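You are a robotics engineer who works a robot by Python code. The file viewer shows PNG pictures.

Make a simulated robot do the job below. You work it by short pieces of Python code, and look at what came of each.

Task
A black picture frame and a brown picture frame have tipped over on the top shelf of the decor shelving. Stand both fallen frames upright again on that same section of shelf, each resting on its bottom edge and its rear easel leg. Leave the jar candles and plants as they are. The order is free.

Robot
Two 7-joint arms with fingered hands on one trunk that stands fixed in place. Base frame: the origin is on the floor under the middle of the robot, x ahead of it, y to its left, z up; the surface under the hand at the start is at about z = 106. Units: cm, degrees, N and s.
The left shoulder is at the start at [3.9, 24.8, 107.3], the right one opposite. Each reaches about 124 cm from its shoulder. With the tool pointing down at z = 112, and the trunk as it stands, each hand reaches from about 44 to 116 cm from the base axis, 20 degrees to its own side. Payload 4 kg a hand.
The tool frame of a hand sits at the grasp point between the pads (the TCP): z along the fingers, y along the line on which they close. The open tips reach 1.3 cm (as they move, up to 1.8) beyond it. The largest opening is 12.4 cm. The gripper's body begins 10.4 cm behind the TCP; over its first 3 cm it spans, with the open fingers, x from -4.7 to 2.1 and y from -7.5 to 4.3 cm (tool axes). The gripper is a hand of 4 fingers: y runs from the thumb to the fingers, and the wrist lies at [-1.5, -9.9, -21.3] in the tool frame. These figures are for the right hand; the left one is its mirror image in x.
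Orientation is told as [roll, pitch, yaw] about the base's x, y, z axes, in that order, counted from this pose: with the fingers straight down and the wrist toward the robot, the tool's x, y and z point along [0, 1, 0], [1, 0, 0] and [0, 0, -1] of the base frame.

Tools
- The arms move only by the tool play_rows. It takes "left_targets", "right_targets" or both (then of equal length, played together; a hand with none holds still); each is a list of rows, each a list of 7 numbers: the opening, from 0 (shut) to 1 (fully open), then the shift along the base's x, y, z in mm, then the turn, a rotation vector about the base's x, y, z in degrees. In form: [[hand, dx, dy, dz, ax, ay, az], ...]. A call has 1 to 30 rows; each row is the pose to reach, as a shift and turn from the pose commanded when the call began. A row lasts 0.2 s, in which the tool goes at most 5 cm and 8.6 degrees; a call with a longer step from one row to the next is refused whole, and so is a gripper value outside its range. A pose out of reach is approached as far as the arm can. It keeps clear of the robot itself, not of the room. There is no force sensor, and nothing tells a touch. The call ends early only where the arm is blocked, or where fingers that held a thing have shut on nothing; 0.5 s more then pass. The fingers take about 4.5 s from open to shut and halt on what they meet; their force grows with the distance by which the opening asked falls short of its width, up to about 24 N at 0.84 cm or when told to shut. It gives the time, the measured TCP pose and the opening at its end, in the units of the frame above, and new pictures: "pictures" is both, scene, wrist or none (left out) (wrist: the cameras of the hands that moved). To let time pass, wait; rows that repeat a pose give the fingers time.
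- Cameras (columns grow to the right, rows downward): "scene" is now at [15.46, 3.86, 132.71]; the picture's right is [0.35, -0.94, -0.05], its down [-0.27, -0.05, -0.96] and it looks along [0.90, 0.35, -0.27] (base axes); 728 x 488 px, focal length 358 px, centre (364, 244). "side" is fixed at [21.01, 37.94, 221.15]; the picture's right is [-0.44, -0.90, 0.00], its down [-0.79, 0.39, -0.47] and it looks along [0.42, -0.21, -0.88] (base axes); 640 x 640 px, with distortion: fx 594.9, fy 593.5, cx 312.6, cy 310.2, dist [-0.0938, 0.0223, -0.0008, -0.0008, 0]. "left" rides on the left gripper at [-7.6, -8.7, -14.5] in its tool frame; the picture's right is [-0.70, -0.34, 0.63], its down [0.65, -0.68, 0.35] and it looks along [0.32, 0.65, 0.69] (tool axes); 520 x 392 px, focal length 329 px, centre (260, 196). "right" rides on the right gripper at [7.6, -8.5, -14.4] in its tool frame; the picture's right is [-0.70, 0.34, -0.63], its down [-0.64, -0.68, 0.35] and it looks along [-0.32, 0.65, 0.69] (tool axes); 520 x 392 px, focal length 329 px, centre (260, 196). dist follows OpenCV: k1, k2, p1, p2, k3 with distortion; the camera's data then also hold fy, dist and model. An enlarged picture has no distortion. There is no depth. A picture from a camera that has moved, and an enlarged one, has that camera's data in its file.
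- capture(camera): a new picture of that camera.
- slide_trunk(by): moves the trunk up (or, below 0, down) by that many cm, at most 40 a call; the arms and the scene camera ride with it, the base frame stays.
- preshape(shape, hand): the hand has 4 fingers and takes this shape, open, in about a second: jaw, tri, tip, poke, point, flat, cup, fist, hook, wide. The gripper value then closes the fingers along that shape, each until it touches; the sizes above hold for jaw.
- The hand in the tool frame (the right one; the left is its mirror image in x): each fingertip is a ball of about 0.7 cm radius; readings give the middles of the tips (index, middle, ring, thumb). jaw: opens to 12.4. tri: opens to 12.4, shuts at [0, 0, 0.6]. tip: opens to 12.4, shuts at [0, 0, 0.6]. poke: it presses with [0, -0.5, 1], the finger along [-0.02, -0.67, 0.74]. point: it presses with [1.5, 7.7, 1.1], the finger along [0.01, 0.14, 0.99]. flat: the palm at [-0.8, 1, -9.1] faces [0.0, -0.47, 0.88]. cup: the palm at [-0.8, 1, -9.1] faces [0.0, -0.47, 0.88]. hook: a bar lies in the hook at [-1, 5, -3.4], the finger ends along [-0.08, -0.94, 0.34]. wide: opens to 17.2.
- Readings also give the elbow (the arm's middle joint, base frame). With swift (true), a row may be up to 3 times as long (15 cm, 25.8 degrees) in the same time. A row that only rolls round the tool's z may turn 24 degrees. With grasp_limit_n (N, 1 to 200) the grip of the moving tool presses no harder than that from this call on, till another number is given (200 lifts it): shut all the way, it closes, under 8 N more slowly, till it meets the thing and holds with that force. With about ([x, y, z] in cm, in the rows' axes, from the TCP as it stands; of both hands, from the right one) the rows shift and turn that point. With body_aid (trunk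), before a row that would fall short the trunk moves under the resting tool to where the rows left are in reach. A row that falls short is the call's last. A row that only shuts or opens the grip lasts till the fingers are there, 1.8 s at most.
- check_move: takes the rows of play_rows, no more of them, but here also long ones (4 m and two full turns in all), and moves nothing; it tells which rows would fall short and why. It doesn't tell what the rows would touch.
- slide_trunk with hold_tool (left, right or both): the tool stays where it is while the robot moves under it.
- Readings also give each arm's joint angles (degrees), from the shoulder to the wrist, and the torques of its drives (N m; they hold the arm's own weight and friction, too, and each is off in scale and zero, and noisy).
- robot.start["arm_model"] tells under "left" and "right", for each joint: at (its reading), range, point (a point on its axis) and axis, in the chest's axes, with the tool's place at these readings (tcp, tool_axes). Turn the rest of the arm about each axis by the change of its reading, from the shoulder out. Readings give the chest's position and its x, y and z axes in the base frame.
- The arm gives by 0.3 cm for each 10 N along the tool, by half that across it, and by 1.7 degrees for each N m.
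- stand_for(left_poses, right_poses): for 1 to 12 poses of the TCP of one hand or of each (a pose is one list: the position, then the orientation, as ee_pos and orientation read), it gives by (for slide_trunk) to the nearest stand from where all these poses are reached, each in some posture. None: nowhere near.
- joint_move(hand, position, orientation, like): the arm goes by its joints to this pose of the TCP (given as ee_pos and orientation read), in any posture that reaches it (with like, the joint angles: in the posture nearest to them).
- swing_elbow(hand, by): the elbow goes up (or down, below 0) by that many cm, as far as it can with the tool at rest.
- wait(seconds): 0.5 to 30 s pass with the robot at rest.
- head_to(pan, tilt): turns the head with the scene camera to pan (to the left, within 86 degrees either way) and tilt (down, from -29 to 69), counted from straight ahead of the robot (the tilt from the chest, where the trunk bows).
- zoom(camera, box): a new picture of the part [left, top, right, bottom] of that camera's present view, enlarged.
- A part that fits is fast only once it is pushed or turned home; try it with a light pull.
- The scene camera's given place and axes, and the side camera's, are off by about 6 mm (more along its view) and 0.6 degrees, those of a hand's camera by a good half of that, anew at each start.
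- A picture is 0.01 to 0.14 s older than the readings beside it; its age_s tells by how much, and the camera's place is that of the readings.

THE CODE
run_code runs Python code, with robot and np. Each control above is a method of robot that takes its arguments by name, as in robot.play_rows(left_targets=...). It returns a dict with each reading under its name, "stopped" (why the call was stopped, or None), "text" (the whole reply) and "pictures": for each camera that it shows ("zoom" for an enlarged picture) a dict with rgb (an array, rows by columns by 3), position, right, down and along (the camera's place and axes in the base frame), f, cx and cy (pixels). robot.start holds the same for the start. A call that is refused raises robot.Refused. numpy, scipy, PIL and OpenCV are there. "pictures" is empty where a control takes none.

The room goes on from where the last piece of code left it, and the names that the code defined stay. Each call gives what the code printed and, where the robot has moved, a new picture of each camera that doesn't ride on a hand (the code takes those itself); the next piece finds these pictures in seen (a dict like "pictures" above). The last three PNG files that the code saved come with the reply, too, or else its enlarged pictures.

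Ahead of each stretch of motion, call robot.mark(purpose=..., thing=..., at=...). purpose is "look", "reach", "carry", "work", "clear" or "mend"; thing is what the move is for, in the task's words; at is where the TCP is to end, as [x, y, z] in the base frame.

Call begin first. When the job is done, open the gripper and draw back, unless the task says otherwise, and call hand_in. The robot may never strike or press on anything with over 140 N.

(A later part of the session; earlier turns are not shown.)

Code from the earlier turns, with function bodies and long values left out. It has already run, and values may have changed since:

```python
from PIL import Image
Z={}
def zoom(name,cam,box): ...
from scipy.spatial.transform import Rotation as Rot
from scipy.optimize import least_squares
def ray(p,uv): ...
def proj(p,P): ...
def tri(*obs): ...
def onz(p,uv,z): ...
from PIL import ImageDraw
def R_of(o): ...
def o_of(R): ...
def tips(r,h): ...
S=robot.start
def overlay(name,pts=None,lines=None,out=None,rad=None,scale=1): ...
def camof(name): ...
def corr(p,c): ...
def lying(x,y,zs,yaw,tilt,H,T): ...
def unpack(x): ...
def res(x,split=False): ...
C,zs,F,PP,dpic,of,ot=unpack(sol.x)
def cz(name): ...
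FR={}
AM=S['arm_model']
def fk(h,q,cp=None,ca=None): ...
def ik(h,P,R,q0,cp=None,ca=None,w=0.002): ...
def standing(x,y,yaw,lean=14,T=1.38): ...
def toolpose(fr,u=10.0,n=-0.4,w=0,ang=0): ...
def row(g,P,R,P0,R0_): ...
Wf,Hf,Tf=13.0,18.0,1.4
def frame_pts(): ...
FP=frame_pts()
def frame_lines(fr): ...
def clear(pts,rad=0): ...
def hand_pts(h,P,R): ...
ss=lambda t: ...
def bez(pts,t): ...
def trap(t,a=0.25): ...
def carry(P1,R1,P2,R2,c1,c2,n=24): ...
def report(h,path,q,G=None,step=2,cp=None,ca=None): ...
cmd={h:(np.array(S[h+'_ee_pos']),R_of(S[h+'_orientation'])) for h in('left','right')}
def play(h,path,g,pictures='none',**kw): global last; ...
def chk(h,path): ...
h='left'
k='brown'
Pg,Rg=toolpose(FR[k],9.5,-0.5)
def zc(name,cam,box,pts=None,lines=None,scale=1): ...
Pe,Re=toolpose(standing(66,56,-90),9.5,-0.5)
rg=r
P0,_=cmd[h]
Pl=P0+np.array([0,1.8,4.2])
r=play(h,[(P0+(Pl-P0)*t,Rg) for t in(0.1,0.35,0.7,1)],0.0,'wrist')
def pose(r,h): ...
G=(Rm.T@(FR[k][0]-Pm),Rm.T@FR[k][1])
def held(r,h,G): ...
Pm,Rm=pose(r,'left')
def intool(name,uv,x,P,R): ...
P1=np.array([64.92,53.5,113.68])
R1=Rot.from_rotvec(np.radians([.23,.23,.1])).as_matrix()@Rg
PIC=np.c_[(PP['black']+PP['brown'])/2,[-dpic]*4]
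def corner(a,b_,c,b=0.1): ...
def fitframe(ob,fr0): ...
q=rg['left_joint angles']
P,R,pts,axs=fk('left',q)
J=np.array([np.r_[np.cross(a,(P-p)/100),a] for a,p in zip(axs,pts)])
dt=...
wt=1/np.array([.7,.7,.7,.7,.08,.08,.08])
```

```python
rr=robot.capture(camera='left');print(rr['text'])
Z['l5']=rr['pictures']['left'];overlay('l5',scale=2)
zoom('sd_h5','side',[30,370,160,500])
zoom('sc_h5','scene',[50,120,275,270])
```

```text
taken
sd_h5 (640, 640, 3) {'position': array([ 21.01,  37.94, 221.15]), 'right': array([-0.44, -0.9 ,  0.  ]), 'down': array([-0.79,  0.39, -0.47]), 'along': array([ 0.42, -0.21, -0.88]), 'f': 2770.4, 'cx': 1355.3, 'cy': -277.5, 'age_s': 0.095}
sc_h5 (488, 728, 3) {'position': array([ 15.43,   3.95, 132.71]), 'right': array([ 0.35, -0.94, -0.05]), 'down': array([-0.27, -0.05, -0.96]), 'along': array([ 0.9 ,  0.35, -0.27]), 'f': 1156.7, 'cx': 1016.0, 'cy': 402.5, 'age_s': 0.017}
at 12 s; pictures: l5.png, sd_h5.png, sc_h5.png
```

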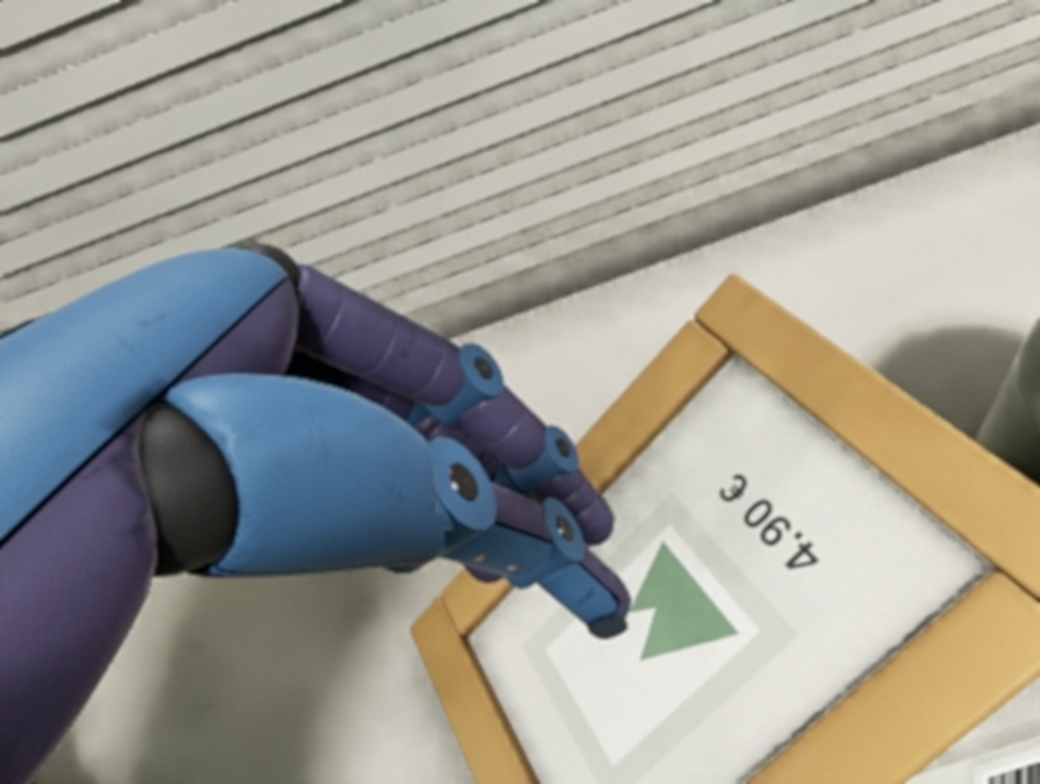

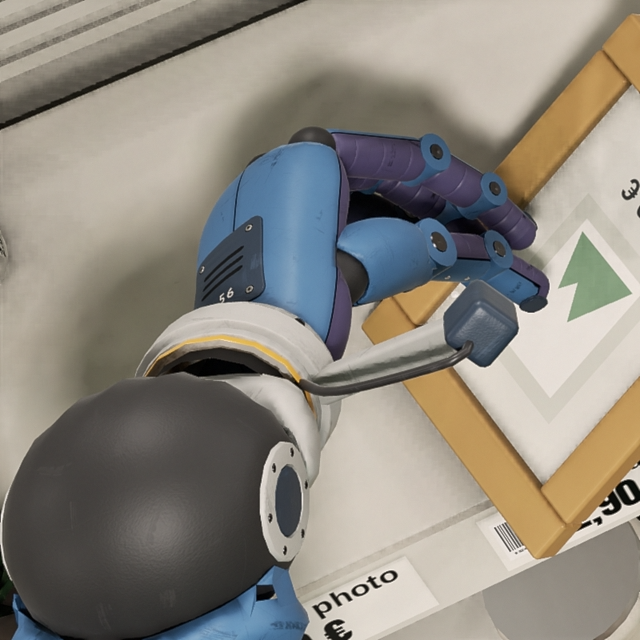

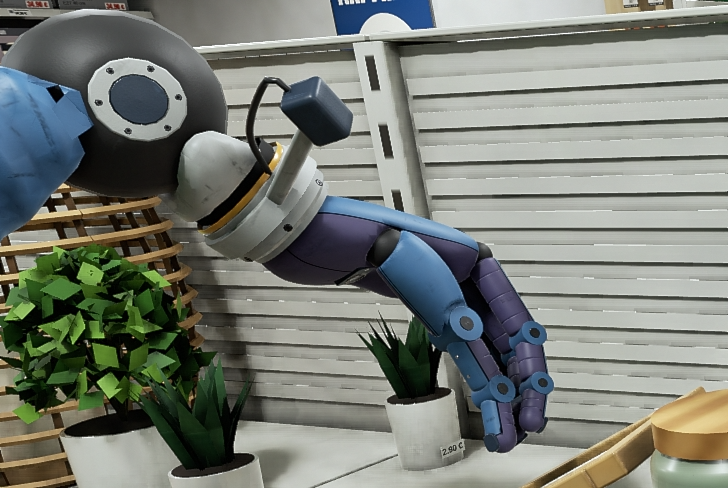

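```python
def pinch(fr,u=7.0,w=-3.3,n=-0.8,gam=8,dl=8):
    # (w,u,n): point midway between the tips, which lie 0.6 cm beyond the TCP
    O,R=fr
    B=np.array([[0,-1,0],[0,0,-1],[1,0,0]],float).T
    L=Rot.from_euler('z',-dl,degrees=True).as_matrix()@Rot.from_euler('y',gam,degrees=True).as_matrix()@B
    Rt=R@L
    return O+R@np.array([w,u,n])-0.6*Rt[:,2],Rt
def hand_model(g):
    t=g/12.4;I=lambda a,b:np.array(a)*(1-t)+np.array(b)*t
    ch=[]
    for xs,dz in [((-0.8,-0.9,-1.0,-1.2),0),((0.9,0.95,1.0,1.1),0),((2.55,2.7,3.0,3.4),-0.45)]:
        yz=[I((0.7,0.55),(6.95,0.5)),I((2.14,-1.1),(7.0,-1.72)),I((3.53,-3.9),(6.31,-4.81)),np.array((3.3,-8.6))]
        ch.append([[x,p[0],p[1]+dz,r_] for x,p,r_ in zip(xs,yz,(0.72,0.9,1.05,1.3))])
    ch.append([[0,*I((-0.8,0.7),(-6.85,0.3)),0.8],[0,*I((-1.2,-2),(-5.85,-2.38)),1.0],[0,*I((-1.6,-6),(-4.36,-6.15)),1.3],[-0.2,-2.5,-10.8,2.0]])
    for x in(-0.6,1.2,2.9): ch.append([[x,2.8,-9.5,1.8],[x,-2.5,-13,1.9]])
    ch.append([[1.5,-5.2,-15,3.6],[1.5,-7,-17.5,3.6]]);ch.append([[1.5,-9.9,-21.3,5.5]]*2)
    ch.append([[-7.8,-9.1,-15.1,1.8],[-1,-7,-16.5,1]])
    return np.array([np.array(a)+(np.array(b)-np.array(a))*s for c in ch for a,b in zip(c,c[1:]) for s in np.linspace(0,1,5)])
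GAP=3.6
def hand_pts(h,P,R,g=None):
    a=hand_model(GAP if g is None else g)
    return P+a[:,:3]@R.T,a[:,3]
def boxdist(p,c,hs):
    d=np.abs(p-c)-hs;return np.linalg.norm(np.maximum(d,0),axis=1)+np.minimum(d.max(1),0)
def frame_clear(fr,pts,rad):
    p=(pts-fr[0])@fr[1]
    a=(boxdist(p,np.array([0,9,-.7]),np.array([6.5,9,.7]))-rad).min()
    A=np.array([0,10.4,-1.3]);B=np.array([0,1.95,-9.2]);e=(B-A)/np.linalg.norm(B-A);M=np.c_[[1,0,0],e,np.cross([1,0,0],e)]
    b=(boxdist((p-(A+B)/2)@M,0,np.array([2,np.linalg.norm(B-A)/2,.2]))-rad).min()
    return round(a,2),round(b,2)
fmt=lambda d:{k:round(float(v),1) for k,v in d.items() if v<9}
for k in('brown2','black'):
  for u,dl in[(7,0),(7,8),(7.5,8),(7,15)]:
    P,R=pinch(FR[k],u=u,dl=dl)
    print(k,u,dl,P,o_of(R),fmt(clear(*hand_pts(h,P,R))),frame_clear(FR[k],*hand_pts(h,P,R)))
for xy in[(66,51),(66.5,12)]:
  for psi in(-60,-70,-80):
    fr=standing(*xy,psi);P,R=pinch(fr);print(xy,psi,P,o_of(R),fmt(clear(*hand_pts(h,P,R))),fmt(clear(fr[0]+FP@fr[1].T)))
rng=np.random.default_rng(0);rgm=np.array(AM['left']['range'])
for nm,(P,R) in [('grasp',pinch(FR['brown2'])),('place',pinch(standing(66,51,-70))),('graspK',pinch(FR['black'])),('placeK',pinch(standing(66.5,12,-70)))]:
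    out=[]
    for i in range(24):
        q,e=ik('left',P,R,rng.uniform(rgm[:,0],rgm[:,1]))
        if e<0.1 and -40<q[0]<90 and q[2]>-40: out.append((np.sign(q[5]),fk('left',q)[2][3][2],q))
    print(nm)
    for s_,z_,q in sorted(out,key=lambda a:a[:2]): print('  ',q.round(0),fk('left',q)[2][3].round(0))
```

```text
brown2 7 0 [ 60.27  48.44 111.74] [ 73.01  62.21 -92.69] {'jar1': 2.8, 'shelf': 1.1} (np.float64(0.93), np.float64(1.0))
brown2 7 8 [ 60.26  48.51 111.71] [ 80.43  63.29 -93.24] {'jar1': 3.2, 'shelf': 0.9} (np.float64(0.93), np.float64(0.88))
brown2 7.5 8 [ 60.13  48.94 111.48] [ 80.43  63.29 -93.24] {'jar1': 3.7, 'shelf': 0.7} (np.float64(0.93), np.float64(0.88))
brown2 7 15 [ 60.25  48.58 111.68] [ 87.15  64.26 -93.48] {'jar1': 3.6, 'shelf': 0.7} (np.float64(0.93), np.float64(0.77))
black 7 0 [ 64.56  12.99 111.68] [ 74.53  62.21 -99.68] {'shelf': 0.6} (np.float64(0.93), np.float64(1.0))
black 7 8 [ 64.55  13.07 111.64] [  82.02   63.3  -100.17] {'shelf': 0.3} (np.float64(0.93), np.float64(0.88))
black 7.5 8 [ 64.49  13.51 111.41] [  82.02   63.3  -100.17] {'shelf': 0.1} (np.float64(0.93), np.float64(0.88))
black 7 15 [ 64.56  13.13 111.61] [  88.79   64.27 -100.35] {'shelf': 0.0} (np.float64(0.93), np.float64(0.77))
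(66, 51) -60 [ 64.98  54.9  113.28] [-80.12  12.75  38.12] {'aloe1': 4.2, 'shelf': 2.9} {'jar1': 5.1, 'shelf': -0.0, 'wall': 8.8}
(66, 51) -70 [ 65.68  55.02 113.28] [-80.12  12.75  28.12] {'aloe1': 3.2, 'buis': 8.5, 'shelf': 2.9} {'jar1': 4.3, 'shelf': -0.0, 'wall': 8.6}
(66, 51) -80 [ 66.38  55.02 113.28] [-80.12  12.75  18.12] {'aloe1': 0.1, 'aloe2': 8.6, 'buis': 4.0, 'shelf': 2.9} {'jar1': 3.7, 'shelf': -0.0, 'wall': 8.5}
(66.5, 12) -60 [ 65.48  15.9  113.28] [-80.12  12.75  38.12] {'jar1': 5.5, 'shelf': 2.9} {'jar2': 5.6, 'shelf': -0.0, 'wall': 8.3}
(66.5, 12) -70 [ 66.18  16.02 113.28] [-80.12  12.75  28.12] {'jar1': 4.6, 'shelf': 2.9} {'jar2': 5.7, 'shelf': -0.0, 'wall': 8.1}
(66.5, 12) -80 [ 66.88  16.02 113.28] [-80.12  12.75  18.12] {'jar1': 1.5, 'shelf': 2.9} {'jar2': 5.6, 'shelf': -0.0, 'wall': 8.0}
grasp
   [   4.   80.   33.  134.   78.  -69. -118.] [  6.  76. 100.]
   [  29.   63.   18.  134. -108.   89.   56.] [15. 72. 88.]
   [  -1.   81.   37.  134. -102.   68.   62.] [  6.  77. 101.]
   [ -23.   84.   57.  134. -101.   64.   63.] [  4.  77. 104.]
   [ -37.   85.   70.  134. -100.   62.   63.] [  4.  77. 106.]
   [ 19. 144. -22. 134. -28.   2.  14.] [ -1.  57. 149.]
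place
   [ 40.  38.  32. 110.  73. -90.  75.] [28. 58. 75.]
   [ 31.  49.  28. 110.  81. -77.  79.] [20. 65. 78.]
   [-34.  82.  59. 110. 112. -36.  73.] [  2.  77. 103.]
   [ 35. 109. -29. 110. 164. -18.  33.] [ -0.  75. 122.]
   [  25.  116.  -26.  110. -164.  -18.    5.] [  1.  72. 128.]
   [  25.  116.  -26.  110. -164.  -18.    5.] [  1.  72. 128.]
   [  24.  117.  -26.  110. -158.  -19.   -1.] [  1.  72. 130.]
   [  15.  127.  -27.  110. -128.  -26.  -25.] [  4.  68. 137.]
   [  45.   32.   35.  110. -112.   97. -107.] [32. 54. 75.]
   [  50.   26.   38.  110. -117.  104. -110.] [37. 50. 75.]
   [ 21. 119. -26. 110.  31.  20. 172.] [  2.  71. 132.]
   [ 10. 133. -28. 110.  64.  32. 147.] [  6.  64. 142.]
   [ 10. 133. -28. 110.  64.  32. 147.] [  6.  64. 142.]
graspK
   [  63.   22.  -25.  137.   42. -114. -110.] [46. 43. 82.]
   [-13. 146.  34. 137.  54. -32. -47.] [ 22.  52. 148.]
   [-12. 147.  34. 137.  54. -31. -46.] [ 22.  51. 148.]
   [ -32.  132.   57.  137. -119.   51.  115.] [ 29.  61. 135.]
placeK
   [  48.    7.    4.  134.   34. -100.   94.] [40. 32. 70.]
   [  52.  -14.   16.  134.   21. -111.   72.] [41. 13. 73.]
   [ 51.  40. -14. 134.  45. -77. 120.] [34. 57. 80.]
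   [ 57.  52. -26. 134.  47. -67. 130.] [32. 65. 88.]
   [ 61.  56. -31. 134.  47. -63. 134.] [30. 67. 91.]
   [ 65.  59. -36. 134.  47. -60. 137.] [30. 68. 94.]
   [  -7.  147.   10.  134.  -21.  -31. -107.] [ 19.  53. 149.]
   [  48.   22.   -3.  134. -139.   90.  -74.] [38. 44. 73.]
   [  57.   51.  -25.  134. -133.   68.  -50.] [32. 64. 87.]
   [ -23.  121.   37.  134. -157.   31.   11.] [ 21.  68. 130.]
   [ -18.  125.   30.  134. -164.   29.   21.] [ 21.  67. 134.]
   [ -8. 143.  12. 134. 164.  29.  65.] [ 19.  55. 147.]
at 12 s; pictures: none, as the robot has not moved
```

```python
k='brown2'
Pg,Rg=pinch(FR[k],u=7,dl=6,gam=9)
Pp,Rp=pinch(FR[k],u=7.4,w=-10,n=-0.5,dl=6,gam=12)
qc=np.array(r['left_joint angles'])
for q0 in ([5,78,34,138,-102,70,62],[-10,90,40,138,-100,60,62]):
    qp,e=ik('left',Pp,Rp,q0);print(Pp,o_of(Rp),qp,e)
    for t in np.linspace(0,1,17):
        P,R,pts,_=fk('left',qc+(qp-qc)*t)
        hp=hand_pts(h,P,R,12.4)
        print(round(t,2),P.round(1),pts[5].round(0),fmt(clear(*hp)),frame_clear(FR[k],*hp)[0],'| closed',fmt(clear(*hand_pts(h,P,R,2))),frame_clear(FR[k],*hand_pts(h,P,R,2))[0])
for uv in[(428,391),(401,463)]:
    o,d=ray(cz('side0'),uv);print(o+d*(-11.4-o[1])/d[1])
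```

```text
[ 53.69  47.14 111.92] [  71.13   61.97 -101.5 ] [  4.79  75.34  40.04 139.26 -96.01  81.57  63.63] 0.00016868044207204175
0.0 [ 64.4  53.4 115.4] [ 53.  63. 134.] {'aloe1': 8.4, 'shelf': 7.3} 3.02 | closed {'aloe1': 8.4, 'shelf': 7.3} 2.93
0.06 [ 67.8  55.  116.9] [ 52.  62. 133.] {'aloe1': 9.0, 'shelf': 7.9, 'wall': 7.5} 3.58 | closed {'aloe1': 9.0, 'shelf': 8.8} 4.13
0.12 [ 70.3  55.8 119.6] [ 51.  61. 132.] {'wall': 5.4} 4.72 | closed {} 6.31
0.19 [ 71.7  55.7 123.1] [ 50.  60. 132.] {'wall': 4.8} 6.62 | closed {'wall': 8.6} 9.18
0.25 [ 71.9  54.4 126.9] [ 49.  59. 131.] {'wall': 5.6} 8.86 | closed {'wall': 8.6} 11.94
0.31 [ 70.9  52.1 130.4] [ 48.  58. 131.] {'wall': 7.9} 10.95 | closed {} 13.07
0.38 [ 68.9  49.  133. ] [ 47.  57. 130.] {} 12.42 | closed {} 12.42
0.44 [ 66.1  45.3 134.3] [ 46.  56. 129.] {} 11.9 | closed {} 11.9
0.5 [ 63.   41.6 134.1] [ 45.  56. 129.] {} 11.53 | closed {} 11.53
0.56 [ 59.9  38.3 132.4] [ 43.  55. 128.] {} 11.3 | closed {} 11.3
0.62 [ 57.3  35.7 129.5] [ 42.  54. 128.] {} 11.2 | closed {} 11.2
0.69 [ 55.4  34.4 125.6] [ 41.  53. 127.] {'jar1': 7.6} 9.33 | closed {'jar1': 7.8} 11.26
0.75 [ 54.3  34.4 121.5] [ 39.  52. 127.] {'jar1': 5.3} 7.11 | closed {'jar1': 4.6} 8.94
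0.81 [ 53.9  35.8 117.7] [ 38.  51. 126.] {'jar1': 3.7} 4.97 | closed {'jar1': 2.6} 6.34
0.88 [ 54.   38.6 114.6] [ 37.  50. 126.] {'jar1': 4.2, 'shelf': 5.8} 3.89 | closed {'jar1': 3.0, 'shelf': 7.0} 4.09
0.94 [ 54.   42.5 112.6] [ 35.  49. 125.] {'jar1': 4.5, 'shelf': 4.2} 4.24 | closed {'jar1': 4.1, 'shelf': 5.1} 3.02
1.0 [ 53.7  47.1 111.9] [ 34.  48. 125.] {'jar1': 5.3, 'shelf': 3.6} 5.9 | closed {'jar1': 6.3, 'shelf': 4.8} 2.53
[ 53.69  47.14 111.92] [  71.13   61.97 -101.5 ] [ -7.71  78.2   50.29 139.26 -94.91  77.28  64.04] 0.0002506195816204993
0.0 [ 64.4  53.4 115.4] [ 53.  63. 134.] {'aloe1': 8.4, 'shelf': 7.3} 3.02 | closed {'aloe1': 8.4, 'shelf': 7.3} 2.93
0.06 [ 67.8  54.8 116.7] [ 52.  62. 133.] {'shelf': 7.8, 'wall': 7.4} 3.41 | closed {'shelf': 8.7} 3.92
0.12 [ 70.4  55.5 119.2] [ 52.  61. 132.] {'shelf': 8.8, 'wall': 5.3} 4.35 | closed {} 5.88
0.19 [ 71.9  55.3 122.6] [ 51.  60. 132.] {'wall': 4.5} 6.07 | closed {'wall': 8.4} 8.56
0.25 [ 72.3  54.  126.2] [ 50.  59. 131.] {'wall': 5.1} 8.14 | closed {'wall': 8.2} 11.18
0.31 [ 71.5  51.7 129.6] [ 49.  58. 131.] {'wall': 7.2} 10.13 | closed {} 12.46
0.38 [ 69.6  48.6 132.2] [ 48.  57. 130.] {} 11.63 | closed {} 11.79
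0.44 [ 67.   45.1 133.6] [ 46.  56. 129.] {} 11.28 | closed {} 11.28
0.5 [ 64.   41.4 133.5] [ 45.  55. 129.] {} 10.95 | closed {} 10.95
0.56 [ 61.   38.1 132. ] [ 44.  54. 128.] {} 10.8 | closed {} 10.8
0.62 [ 58.3  35.7 129.2] [ 43.  53. 128.] {} 10.8 | closed {} 10.8
0.69 [ 56.3  34.3 125.5] [ 41.  52. 127.] {'jar1': 7.3} 9.04 | closed {'jar1': 7.5} 10.93
0.75 [ 55.   34.3 121.5] [ 40.  51. 127.] {'jar1': 5.0} 6.85 | closed {'jar1': 4.3} 8.68
0.81 [ 54.4  35.7 117.7] [ 38.  51. 126.] {'jar1': 3.5, 'shelf': 8.9} 4.73 | closed {'jar1': 2.1} 6.09
0.88 [ 54.3  38.5 114.6] [ 37.  50. 126.] {'jar1': 4.1, 'shelf': 5.6} 3.72 | closed {'jar1': 2.7, 'shelf': 6.9} 3.85
0.94 [ 54.2  42.5 112.6] [ 35.  49. 125.] {'jar1': 4.4, 'shelf': 4.1} 4.16 | closed {'jar1': 4.0, 'shelf': 5.1} 2.92
1.0 [ 53.7  47.1 111.9] [ 34.  48. 125.] {'jar1': 5.3, 'shelf': 3.6} 5.9 | closed {'jar1': 6.3, 'shelf': 4.8} 2.53
[ 54.01 -11.4   79.59]
[ 50.26 -11.4   16.16]
at 12 s; pictures: none, as the robot has not moved
```

```python
robot.mark(purpose='mend',thing='brown picture frame',at=Pg.round(1).tolist())
r=robot.preshape(shape='jaw',hand='left');print(r['left_fingertips'])
P0,Rr=cmd[h]
r=play(h,[(P0+np.array([-4,1,6])*t,Rr) for t in(0.15,0.45,0.8,1)],GAP/12.4)
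Pj,Rj=Pp+np.array([-0.5,2.5,7]),Rp
qc=np.array(r['left_joint angles']);qj,e=ik('left',Pj,Rj,[0,85,38,138,-98,76,62]);print(qj,e)
mc=99
for t in np.linspace(0,1,21):
    P,R,pts,_=fk('left',qc+(qj-qc)*t)
    for g in(3.6,12.4):
        hp=hand_pts(h,P,R,g);mc=min(mc,min(clear(*hp).values()),frame_clear(FR[k],*hp)[0])
print('min clearance',mc)
if mc>5:
    r=robot.joint_move(hand='left',position=Pj.tolist(),orientation=o_of(Rj).tolist(),like=qj.tolist());print(r['text']);cmd[h]=(Pj,Rj)
```

```text
[[-0.78, 6.57, 0.61], [0.85, 6.53, 0.56], [2.47, 6.39, 0.23], [-0.14, -6.4, 0.26]]
stopped None t 14.2 pos [ 60.8   54.8  120.67] err [-0.05 -0.03  0.  ] [0.  0.  0.1] gap 5.73
 tips [[-0.82, 3.17, 0.46], [0.87, 3.15, 0.56], [2.57, 3.19, -0.02], [-0.06, -4.11, 0.62]] q [5.9, 100.9, 30.9, 103.0, 110.7, -70.2, 36.4] elb [7.36, 75.37, 118.85] tq [15.32, 41.18, 17.49, -3.85, 0.41, 0.89, -0.22] chest [0.39, 0.41, 107.61]
[  5.41  80.5   46.25 133.68 -88.27  83.52  61.59] 0.0001831801300112677
min clearance 4.1
at 14 s; pictures: scene, side
```

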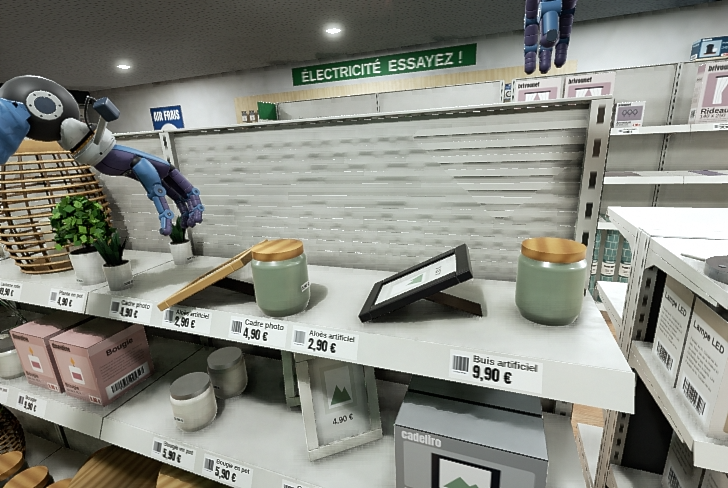

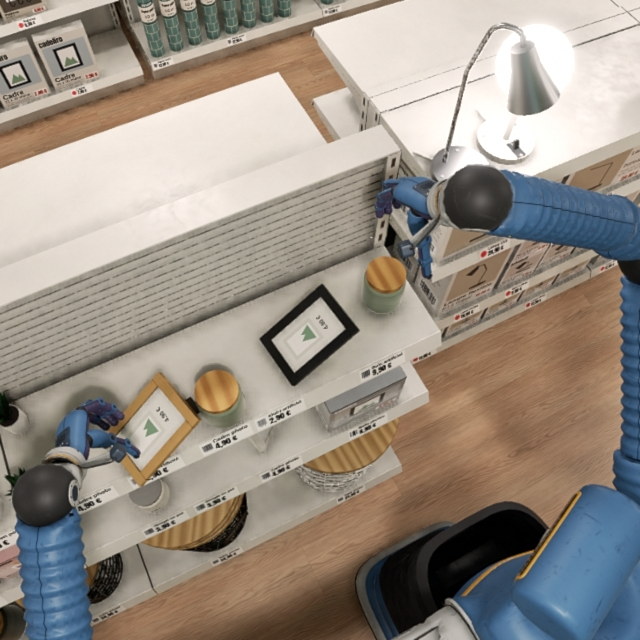

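```python
r=robot.joint_move(hand='left',position=Pj.tolist(),orientation=o_of(Rj).tolist(),like=qj.tolist());print(r['text']);cmd[h]=(Pj,Rj)
Z['l6']=robot.capture(camera='left')['pictures']['left'];Z['l6c']=corr(Z['l6'],C['left'])
overlay('l6c',tips(r,h),frame_lines(FR[k])[:2],rad=0.7,scale=2)
zc('sc6','scene',[40,180,310,360],tips(r,h),frame_lines(FR[k])[:2])
zc('sd6','side',[95,420,245,570],tips(r,h),None)
```

```text
time_s: 20.1
left_ee_pos: [53.14, 49.54, 118.95]
left_orientation: [70.9, 61.9, -101.8]
left_finger_gap: 3.46
left_shape: jaw
left_fingertips: [[-0.79, 2.32, 0.49], [0.89, 2.54, 0.54], [2.46, 2.59, -0.07], [0.0, -2.47, 0.66]]
left_joint angles: [53.8, 117.0, -21.2, 133.9, -72.3, 48.3, 55.4]
left_joint torques: [1.59, 25.94, 13.76, -8.3, 0.21, -0.82, -0.14]
left_elbow: [-9.8, 71.79, 125.67]
right_ee_pos: [63.4, -0.09, 141.14]
right_orientation: [-0.1, 0.0, 0.0]
right_finger_gap: 12.39
right_shape: jaw
right_fingertips: [[0.83, 6.95, 0.54], [-0.89, 6.92, 0.5], [-2.58, 7.0, 0.0], [0.0, -6.81, 0.07]]
right_joint angles: [132.6, 22.2, -69.6, 87.2, -93.4, 109.3, -115.9]
right_joint torques: [37.88, -0.98, 11.73, -6.26, -0.06, -0.33, -0.36]
right_elbow: [43.96, -41.16, 136.33]
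trunk travel left (down, up): [-23.5, 24.2]
chest position: [0.27, 0.32, 107.61]
chest axes: [[0.9896, -0.0004, -0.144], [0.0, 1.0, -0.0029], [0.144, 0.0029, 0.9896]]
head pan, tilt: [20.8, 7.8]
at 20 s; pictures: scene, side, l6c.png, sc6c.png, sd6c.png
```

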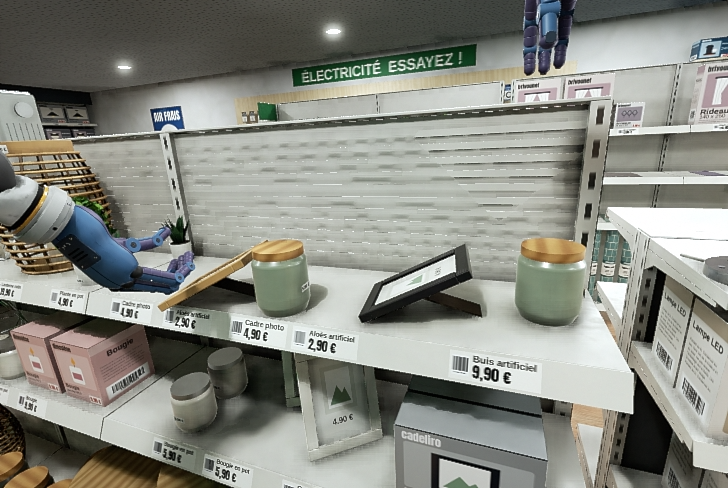

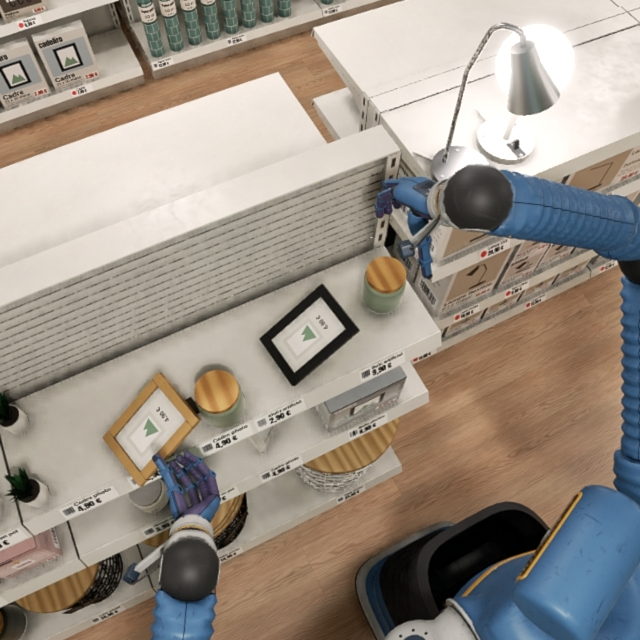

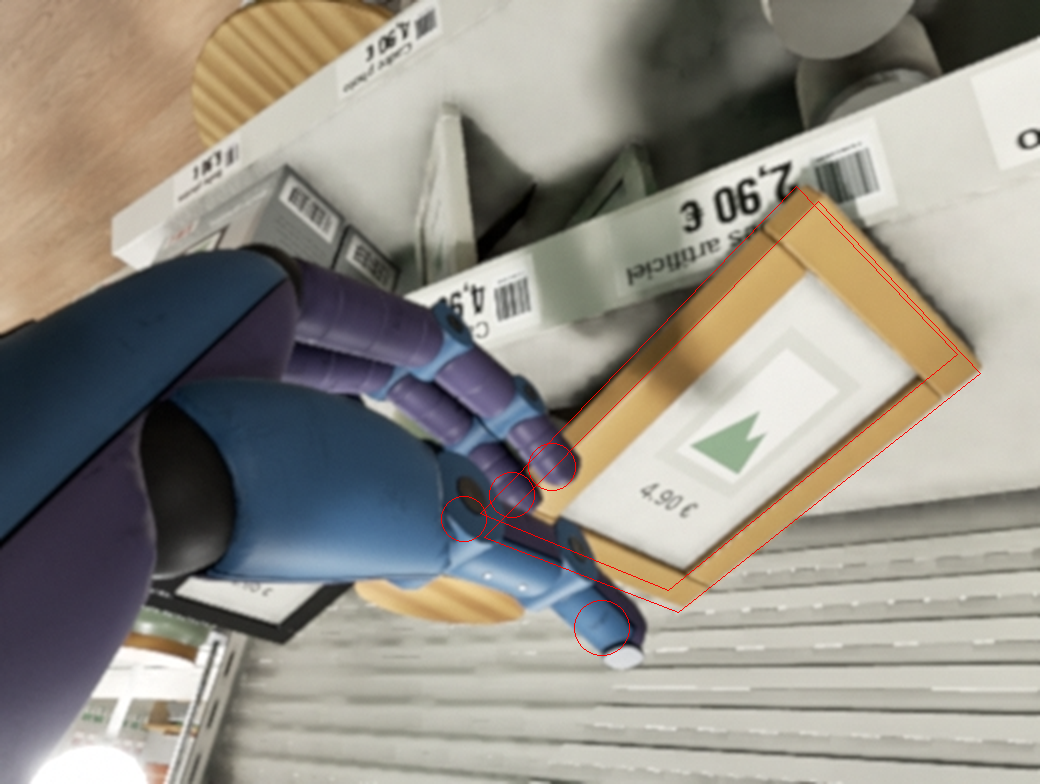

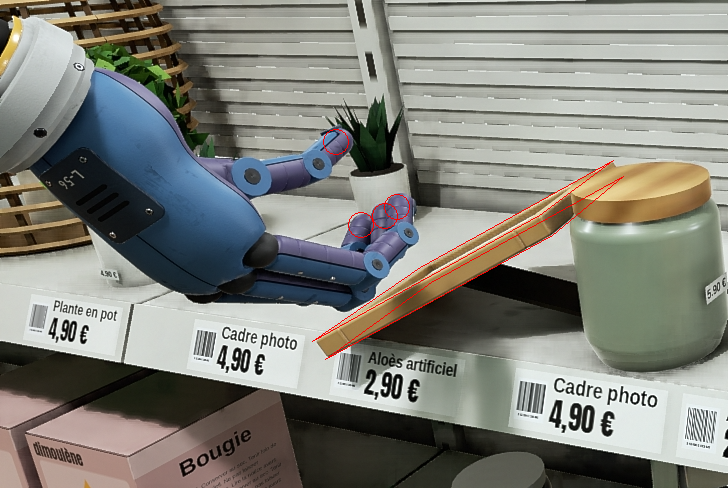

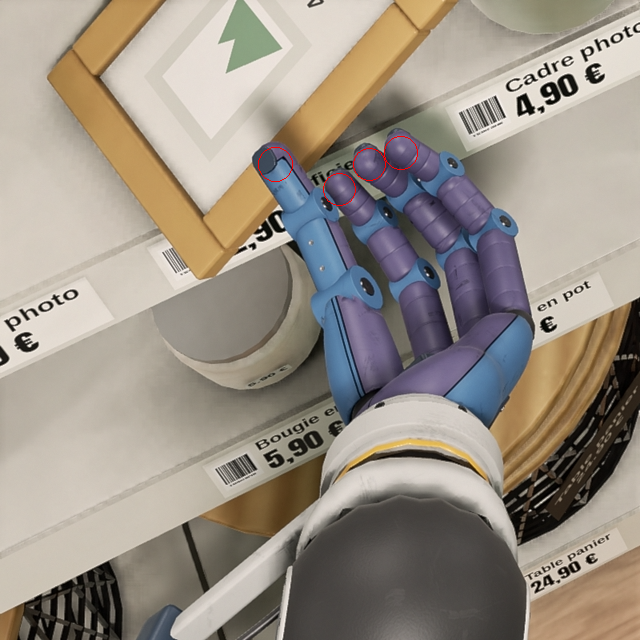

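```python
Pm,Rm=pose(r,'left')
for nm,ob in [('th tip',[('sc6',(337,142)),('sd6',(271,163)),('l6',(307,317))]),('th IP',[('sc6',(318,163)),('sd6',(325,203))]),('th MCP',[('sc6',(251,176)),('sd6',(366,286))]),
   ('ring tip',[('sc6',(400,207)),('sd6',(401,148))]),('ring DIP',[('sc6',(410,234)),('sd6',(452,163))]),('ring PIP',[('sc6',(377,264)),('sd6',(506,220))]),('ring MCP',[('sc6',(261,251)),('sd6',(510,325))]),
   ('ix tip',[('sc6',(362,224)),('sd6',(343,188)),('l6',(277,231))])]:
    X,e=tri(*[(cz(a),b) for a,b in ob]);print(nm,Rm.T@(X-Pm),e)
for nm,uv,x in [('th IP',(288,272),-1.05),('th MCP',(235,249),-1.5),('ix DIP',(263,196),-1.7),('ix PIP',(228,160),-2.0)]: print(nm,intool('l6',uv,x,Pm,Rm))
for nm,uv,x in [('ix DIP',(384,210),-0.05),('ix PIP',(428,272),0.05)]: print(nm,intool('sd6',uv,x,Pm,Rm))
a=hand_model(3.46);p=cz('sc6');im=Image.fromarray(p['rgb']);d=ImageDraw.Draw(im)
for X,rad in zip(Pm+a[:,:3]@Rm.T,a[:,3]):
    u,v=proj(p,X)[0];q_=rad*p['f']/((X-p['position'])@p['along']);d.ellipse([u-q_,v-q_,u+q_,v+q_],outline=(255,0,0))
im.save('hm.png')
```

```text
th tip [-0.13 -2.59  0.86] [0.06 0.06 0.1 ]
th IP [ 0.49 -1.24 -1.61] [0.04 0.04]
th MCP [ 0.44 -1.08 -5.7 ] [0.06 0.06]
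ring tip [2.51 2.63 0.12] [0.03 0.03]
ring DIP [ 3.37  4.43 -1.09] [0. 0.]
ring PIP [ 3.73  5.58 -4.34] [0.05 0.05]
ring MCP [ 2.88  3.37 -9.19] [0.08 0.08]
ix tip [-0.78  2.4   0.53] [0.12 0.11 0.13]
th IP [-1.05 -0.92 -0.79]
th MCP [-1.5  -1.13 -5.25]
ix DIP [-1.7   4.1  -0.82]
ix PIP [-2.    5.35 -3.62]
ix DIP [-0.05  3.57 -1.03]
ix PIP [ 0.05  4.38 -4.27]
at 20 s; pictures: hm.png
```

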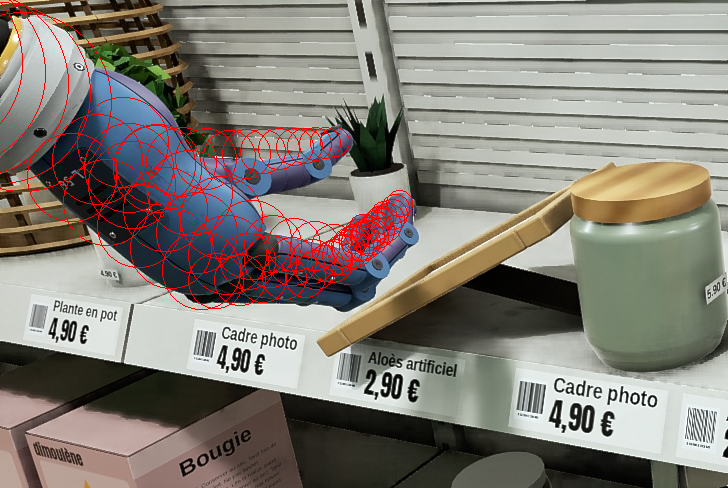

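```python
def hand_model(g):
    t=(g-3.46)/(12.4-3.46);I=lambda a,b:np.array(a)*(1-t)+np.array(b)*t
    ch=[]
    for xs,a,b,m in [((-0.8,-0.85,-1.0,-1.2),[(2.35,.5),(4.0,-.9),(5.2,-3.8)],[(6.95,.45),(7,-1.7),(6.3,-4.8)],(3.3,-8.6)),
                   ((0.9,0.9,0.9,0.9),[(2.5,.55),(4.6,-.7),(6.2,-3.9)],[(6.95,.55),(7.5,-1.8),(7.2,-5.2)],(3.7,-8.5)),
                   ((2.5,2.6,2.75,2.9),[(2.6,0),(4.43,-1.1),(5.58,-4.3)],[(7,.05),(7.3,-2.1),(6.7,-5.3)],(3.4,-9.2))]:
        yz=[I(i,j) for i,j in zip(a,b)]+[m]
        ch.append([[x,p[0],p[1],r_] for x,p,r_ in zip(xs,yz,(0.72,0.85,1.0,1.3))])
    ch.append([[0,*I((-2.5,0.8),(-6.85,0.3)),0.8],[-.2,*I((-1.24,-1.6),(-5.85,-2.38)),0.95],[-.5,*I((-1.08,-5.7),(-4.36,-6.15)),1.2],[-0.6,-2.5,-10.8,2.0]])
    for x in(-0.6,1.2,2.9): ch.append([[x,2.8,-9.5,1.8],[x,-2.5,-13,1.9]])
    ch.append([[1.5,-5.2,-15,3.6],[1.5,-7,-17.5,3.6]]);ch.append([[1.5,-9.9,-21.3,5.5]]*2)
    ch.append([[-7.8,-9.1,-15.1,1.8],[-1,-7,-16.5,1]])
    return np.array([np.array(a)+(np.array(b)-np.array(a))*s for c in ch for a,b in zip(c,c[1:]) for s in np.linspace(0,1,5)])
def pinch(fr,u=7.0,w=-2.25,n=-0.5,gam=27,dl=4):
    O,R=fr
    B=np.array([[0,-1,0],[0,0,-1],[1,0,0]],float).T
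    L=Rot.from_euler('z',-dl,degrees=True).as_matrix()@Rot.from_euler('y',gam,degrees=True).as_matrix()@B
    return O+R@np.array([w,u,n]),R@L
def slerp(R1,R2,t): return Rot.from_rotvec(Rot.from_matrix(R2@R1.T).as_rotvec()*t).as_matrix()@R1
def carryF(P1,R1,P2,R2,G,c1,c2,n=26,lag=0.0):
    e1=Rot.from_matrix(R1@G[1]).as_euler('yxz',degrees=True);e2=Rot.from_matrix(R2@G[1]).as_euler('yxz',degrees=True);out=[]
    for i in range(1,n+1):
        t=trap(i/n);tr=trap((i/n-lag)/(1-lag))
        out.append((bez([P1,P1+c1,P2+c2,P2],t),Rot.from_euler('yxz',e1+(e2-e1)*tr,degrees=True).as_matrix()@G[1].T))
    return out
GAP=5.0
Pg,Rg=pinch(FR[k]);Pp,_=pinch(FR[k],w=-8.2,u=7.3,n=-0.35)
P0,Rr=cmd[h]
app=[(bez([P0,P0+[0,-0.5,-3],Pp-3.5*FR[k][1][:,0],Pp],trap(i/7)),slerp(Rr,Rg,trap(i/7))) for i in range(1,8)]
ins=[(Pp+(Pg-Pp)*trap(i/5),Rg) for i in range(1,6)]
for P,R in app+ins: print(P,fmt(clear(*hand_pts(h,P,R))),frame_clear(FR[k],*hand_pts(h,P,R)))
print('closed',frame_clear(FR[k],*hand_pts(h,Pg,Rg,1.4)))
G=(Rg.T@(FR[k][0]-Pg),Rg.T@FR[k][1])
Pe,Re=pinch(standing(65.5,52,-85))
Pl=Pg+[0,1.5,3.5]
car=carryF(Pl,Rg,Pe+[0,0,1.5],Re,G,np.array([0,4.5,3]),np.array([-0.5,1.5,3]))
q=report(h,app+ins,r['left_joint angles'],step=4)
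q=report(h,[(Pl,Rg)]+car+[(Pe,Re)],q,G)
chk(h,app[::2]+[ins[-1],(Pl,Rg)]+car[1::2]+[(Pe,Re)])
```

```text
[ 53.18  49.54 118.43] {'jar1': 8.0} (np.float64(4.6), np.float64(9.38))
[ 53.16  49.1  116.92] {'jar1': 7.8, 'shelf': 8.3} (np.float64(4.03), np.float64(8.95))
[ 53.22  48.43 115.16] {'jar1': 7.4, 'shelf': 6.9} (np.float64(3.93), np.float64(8.72))
[ 53.55  47.81 113.62] {'jar1': 6.8, 'shelf': 5.7} (np.float64(3.93), np.float64(8.35))
[ 54.35  47.46 112.5 ] {'jar1': 6.1, 'shelf': 4.6} (np.float64(2.42), np.float64(7.0))
[ 55.5   47.54 112.03] {'jar1': 5.4, 'shelf': 3.5} (np.float64(1.5), np.float64(5.78))
[ 56.02  47.67 111.99] {'jar1': 5.1, 'shelf': 3.1} (np.float64(1.41), np.float64(5.35))
[ 56.64  47.81 111.98] {'jar1': 4.8, 'shelf': 2.7} (np.float64(1.37), np.float64(4.96))
[ 58.15  48.15 111.96] {'jar1': 4.1, 'shelf': 2.0} (np.float64(1.25), np.float64(4.2))
[ 59.7   48.5  111.94] {'jar1': 3.6, 'shelf': 1.4} (np.float64(1.2), np.float64(2.64))
[ 61.21  48.85 111.93] {'jar1': 3.1, 'shelf': 1.2} (np.float64(1.17), np.float64(1.1))
[ 61.83  48.99 111.92] {'jar1': 2.9, 'shelf': 1.2} (np.float64(1.15), np.float64(0.46))
closed (np.float64(-0.65), np.float64(0.46))
0 [ 53.2  49.5 118.4] q[ 53. 116. -22. 134. -72.  48.  55.] e0.0 elb[ -9.  72. 125.] hand:jar1 8.0 arm:jar1 25
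4 [ 54.3  47.5 112.5] q[ 46. 112. -18. 132. -69.  54.  53.] e0.0 elb[ -5.  74. 124.] hand:shelf 4.6 arm:jar1 21
8 [ 58.1  48.2 112. ] q[ 35. 108.  -8. 127. -68.  59.  52.] e0.0 elb[  0.  75. 123.] hand:shelf 2.0 arm:jar1 18
11 [ 61.8  49.  111.9] q[ 23. 108.   1. 122. -68.  57.  50.] e0.0 elb[  3.  74. 124.] hand:shelf 1.2 arm:jar1 16
0 [ 61.8  50.5 115.4] q[ 24. 109.   3. 119. -64.  60.  47.] e0.0 elb[  3.  74. 125.] hand:jar1 4.3 arm:aloe1 19 | jar1  1.4 shelf  3.4
2 [ 61.8  50.7 115.6] q[ 23. 109.   4. 119. -64.  61.  45.] e0.0 elb[  3.  74. 125.] hand:jar1 4.7 arm:aloe1 19 | jar1  1.6 shelf  3.5
4 [ 61.9  51.3 115.9] q[ 22. 110.   5. 117. -63.  65.  38.] e0.0 elb[  3.  74. 126.] hand:shelf 5.2 arm:aloe1 19 | jar1  2.5 shelf  3.2
6 [ 62.   52.2 116.5] q[ 19. 111.   7. 115. -63.  69.  27.] e0.0 elb[  4.  73. 127.] hand:shelf 5.5 arm:aloe1 19 | jar1  3.9 aloe1  7.1 shelf  2.7
8 [ 62.4  53.1 117. ] q[ 18. 112.   8. 114. -66.  72.  14.] e0.0 elb[  4.  73. 128.] hand:shelf 5.8 arm:aloe1 19 | jar1  4.7 aloe1  5.7 shelf  2.1
10 [ 62.9  53.9 117.3] q[ 18. 112.   8. 114. -72.  73.   2.] e0.0 elb[  4.  73. 128.] hand:shelf 6.0 arm:aloe1 19 | jar1  4.8 aloe1  4.5 shelf  1.6
12 [ 63.5  54.4 117.4] q[ 20. 110.   7. 115. -79.  71. -10.] e0.0 elb[  4.  73. 126.] hand:shelf 5.9 arm:aloe1 18 | jar1  4.6 aloe1  4.8 shelf  1.2 wall  6.5
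14 [ 64.1  54.8 117.3] q[ 24. 107.   4. 116. -86.  69. -22.] e0.0 elb[  3.  75. 123.] hand:shelf 5.7 arm:aloe1 17 | jar1  4.2 aloe1  6.6 shelf  0.9 wall  5.6
16 [ 64.7  55.  117. ] q[ 32. 102.  -4. 117. -93.  64. -34.] e0.0 elb[  3.  76. 119.] hand:shelf 5.5 arm:aloe1 15 | jar1  4.1 shelf  0.8 wall  5.6
18 [ 65.3  55.  116.5] q[ 42. 103. -17. 118. -93.  50. -47.] e0.0 elb[  1.  76. 118.] hand:shelf 5.2 arm:aloe1 13 | jar1  4.2 shelf  0.8 wall  6.5
20 [ 65.7  54.8 115.9] q[ 47. 104. -27. 117. -89.  35. -63.] e0.0 elb[ -1.  76. 118.] hand:aloe1 4.8 arm:aloe1 10 | jar1  4.4 shelf  1.0
22 [ 66.   54.6 115.3] q[ 53. 103. -35. 115. -79.  25. -82.] e0.0 elb[ -1.  76. 116.] hand:aloe1 4.6 arm:aloe1 8 | jar1  4.5 shelf  1.2
24 [ 66.1  54.4 114.9] q[ 58. 101. -42. 113. -68.  22. -99.] e0.0 elb[ -0.  76. 114.] hand:aloe1 4.4 arm:aloe1 6 | jar1  4.4 shelf  1.4
26 [ 66.1  54.3 114.8] q[  61.  101.  -45.  113.  -63.   21. -106.] e0.0 elb[ -0.  76. 114.] hand:aloe1 4.3 arm:aloe1 6 | jar1  4.4 shelf  1.5
27 [ 66.1  54.3 113.3] q[  61.  101.  -47.  113.  -62.   19. -107.] e0.0 elb[ -0.  76. 114.] hand:shelf 2.9 arm:aloe1 6 | jar1  4.4 shelf -0.0
every row is in reach
left fingertips at the last pose, as now bent (base frame): [[68.6, 55.1, 113.5], [68.2, 55.3, 111.8], [67.7, 55.8, 110.4], [64.4, 52.4, 113.6]]
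at 20 s; pictures: scene, side
```

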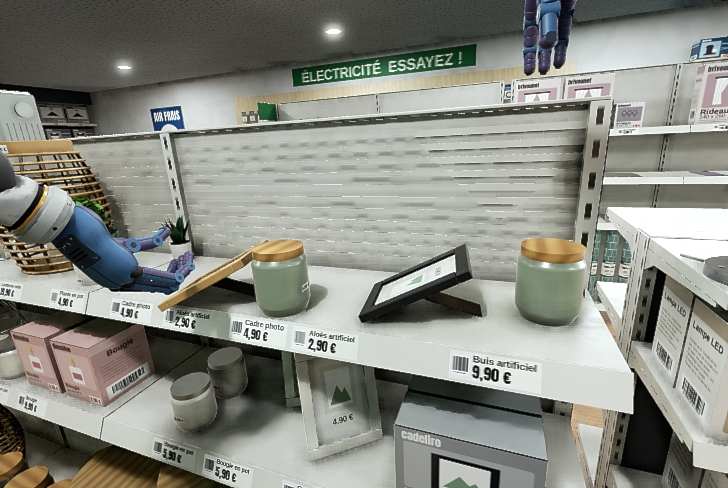

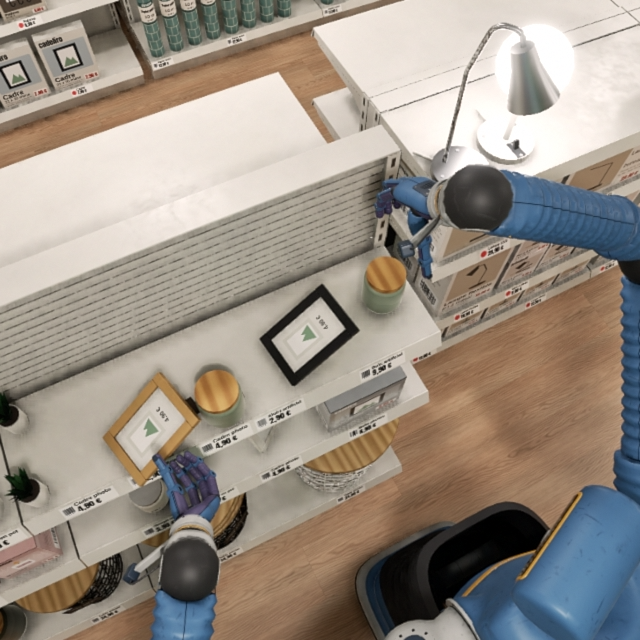

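```python
robot.mark(purpose='reach',thing='brown picture frame',at=Pg.round(1).tolist())
r=play(h,app,GAP/12.4,'wrist')
def wr(name,r,fr=None):
    Z[name]=r['pictures'][h];Z[name+'c']=corr(Z[name],C[h]);overlay(name+'c',tips(r,h),frame_lines(fr)[:2] if fr else None,rad=0.7,scale=2)
wr('l7',r,FR[k])
zc('sc7','scene',[110,220,290,340],tips(r,h),None)
print((tips(r,h)-FR[k][0])@FR[k][1])
```

```text
stopped None t 21.8 pos [ 55.99  47.51 112.  ] err [-0.03 -0.16  0.01] [0.14 0.24 0.06] gap 4.99
 tips [[-0.79, 3.17, 0.48], [0.85, 3.18, 0.5], [2.51, 3.29, 0.03], [0.11, -3.34, 0.71]] q [40.9, 109.5, -12.4, 129.5, -66.7, 58.6, 52.2] elb [-2.4, 74.03, 123.11] tq [7.62, 31.56, 15.62, -5.56, 0.1, -0.74, -0.13] chest [0.27, 0.26, 107.68]
[[-9.23  8.03 -3.44]
 [-9.33  6.4  -3.47]
 [-9.91  4.77 -3.35]
 [-6.12  6.9   2.24]]
at 22 s; pictures: scene, side, l7c.png, sc7c.png
```

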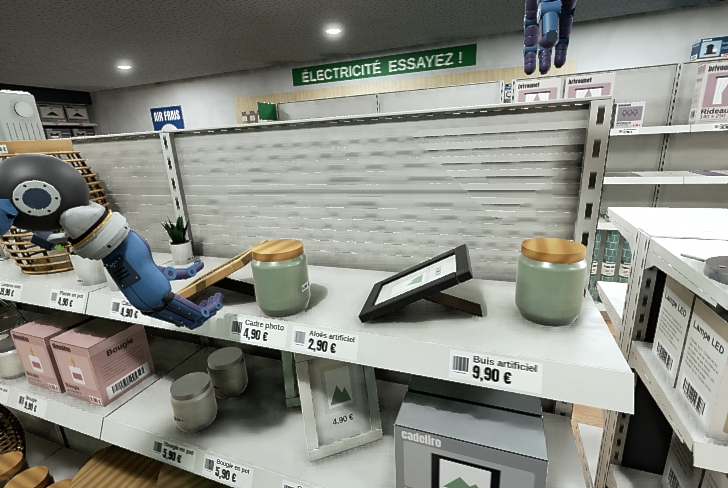

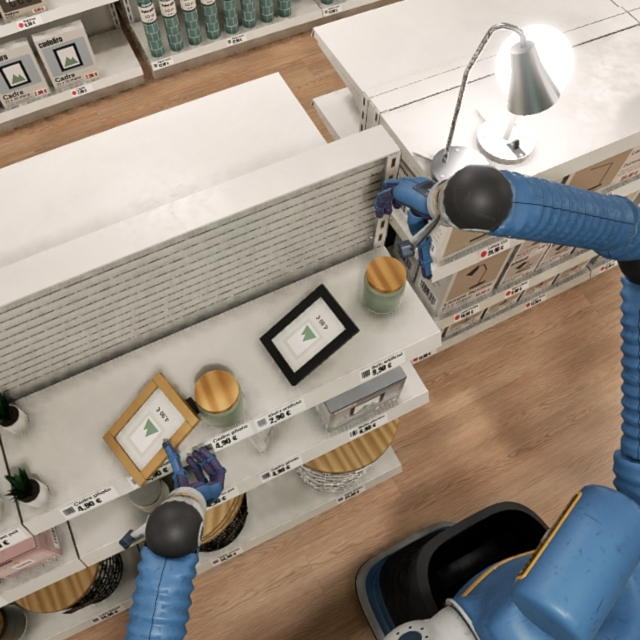

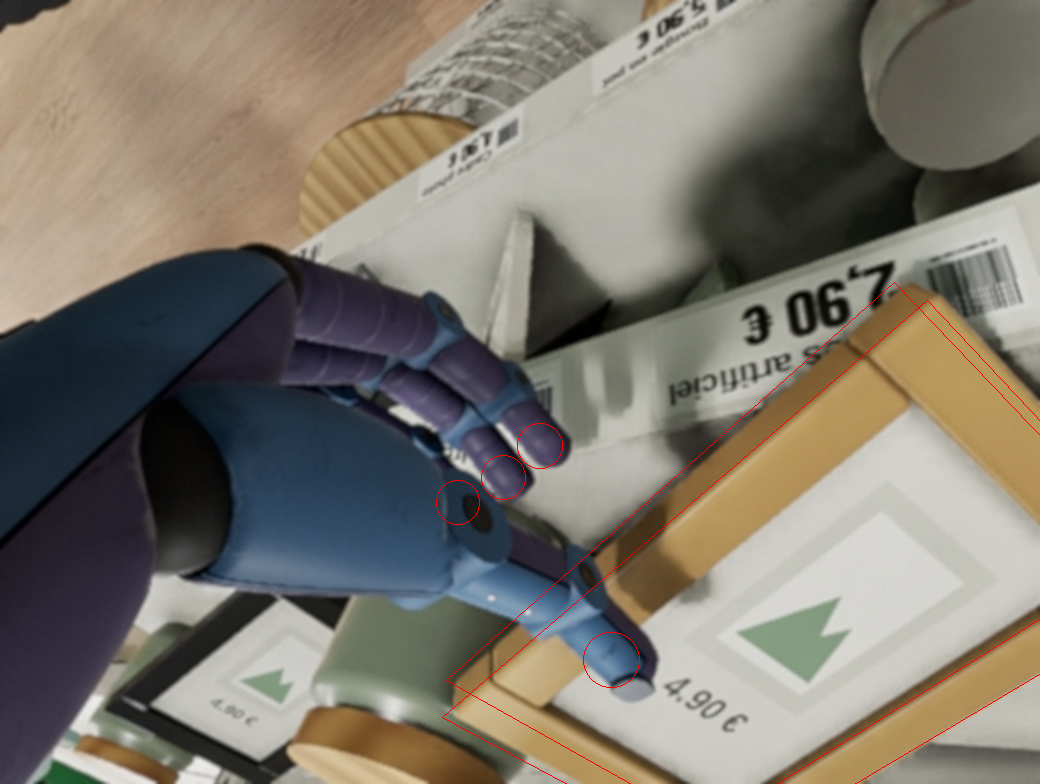

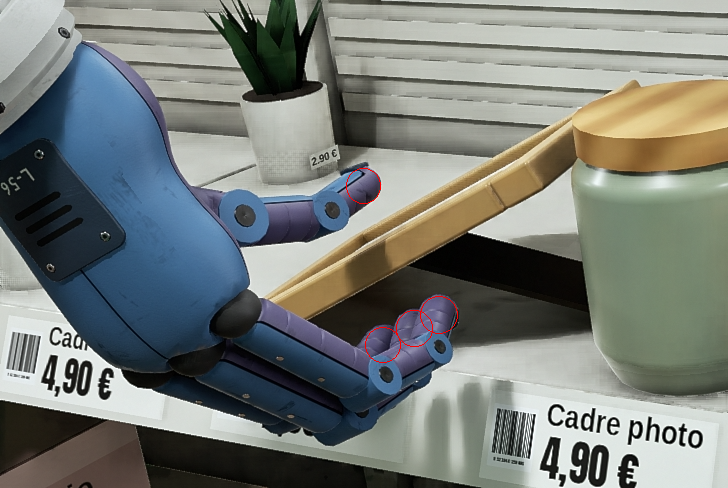

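```python
Pg,Rg=pinch(FR[k],w=-2.25,u=7.1,n=-0.5)
ins=[(Pp+(Pg-Pp)*trap(i/5),Rg) for i in range(1,6)]
r=play(h,ins+[ins[-1]]*3,[GAP/12.4]*3+[4.6/12.4,4.2/12.4,3.2/12.4,0,0],'wrist')
rg=r
wr('l8',r,FR[k])
zc('sc8','scene',[130,205,310,325],tips(r,h),frame_lines(FR[k])[:2])
zc('sd8','side',[90,360,240,510],None,frame_lines(FR[k])[:1])
print((tips(r,h)-FR[k][0])@FR[k][1])
```

```text
stopped None t 25.3 pos [ 61.81  49.07 111.9 ] err [ 0.01 -0.    0.03] [ 0.21 -0.17  0.16] gap 1.09
 tips [[-0.9, 1.26, 0.48], [0.92, 1.44, 0.47], [2.63, 1.73, -0.02], [0.04, -1.3, 0.63]] q [24.3, 107.4, 1.4, 122.9, -68.7, 58.2, 50.9] elb [3.15, 74.63, 123.41] tq [10.88, 34.2, 15.07, -4.51, 0.45, -0.36, -0.1] chest [0.28, 0.25, 107.68]
[[-2.32  7.99 -1.82]
 [-2.53  6.19 -1.98]
 [-3.22  4.52 -2.02]
 [-1.1   6.96  0.4 ]]
at 25 s; pictures: scene, side, l8c.png, sc8c.png, sd8c.png
```

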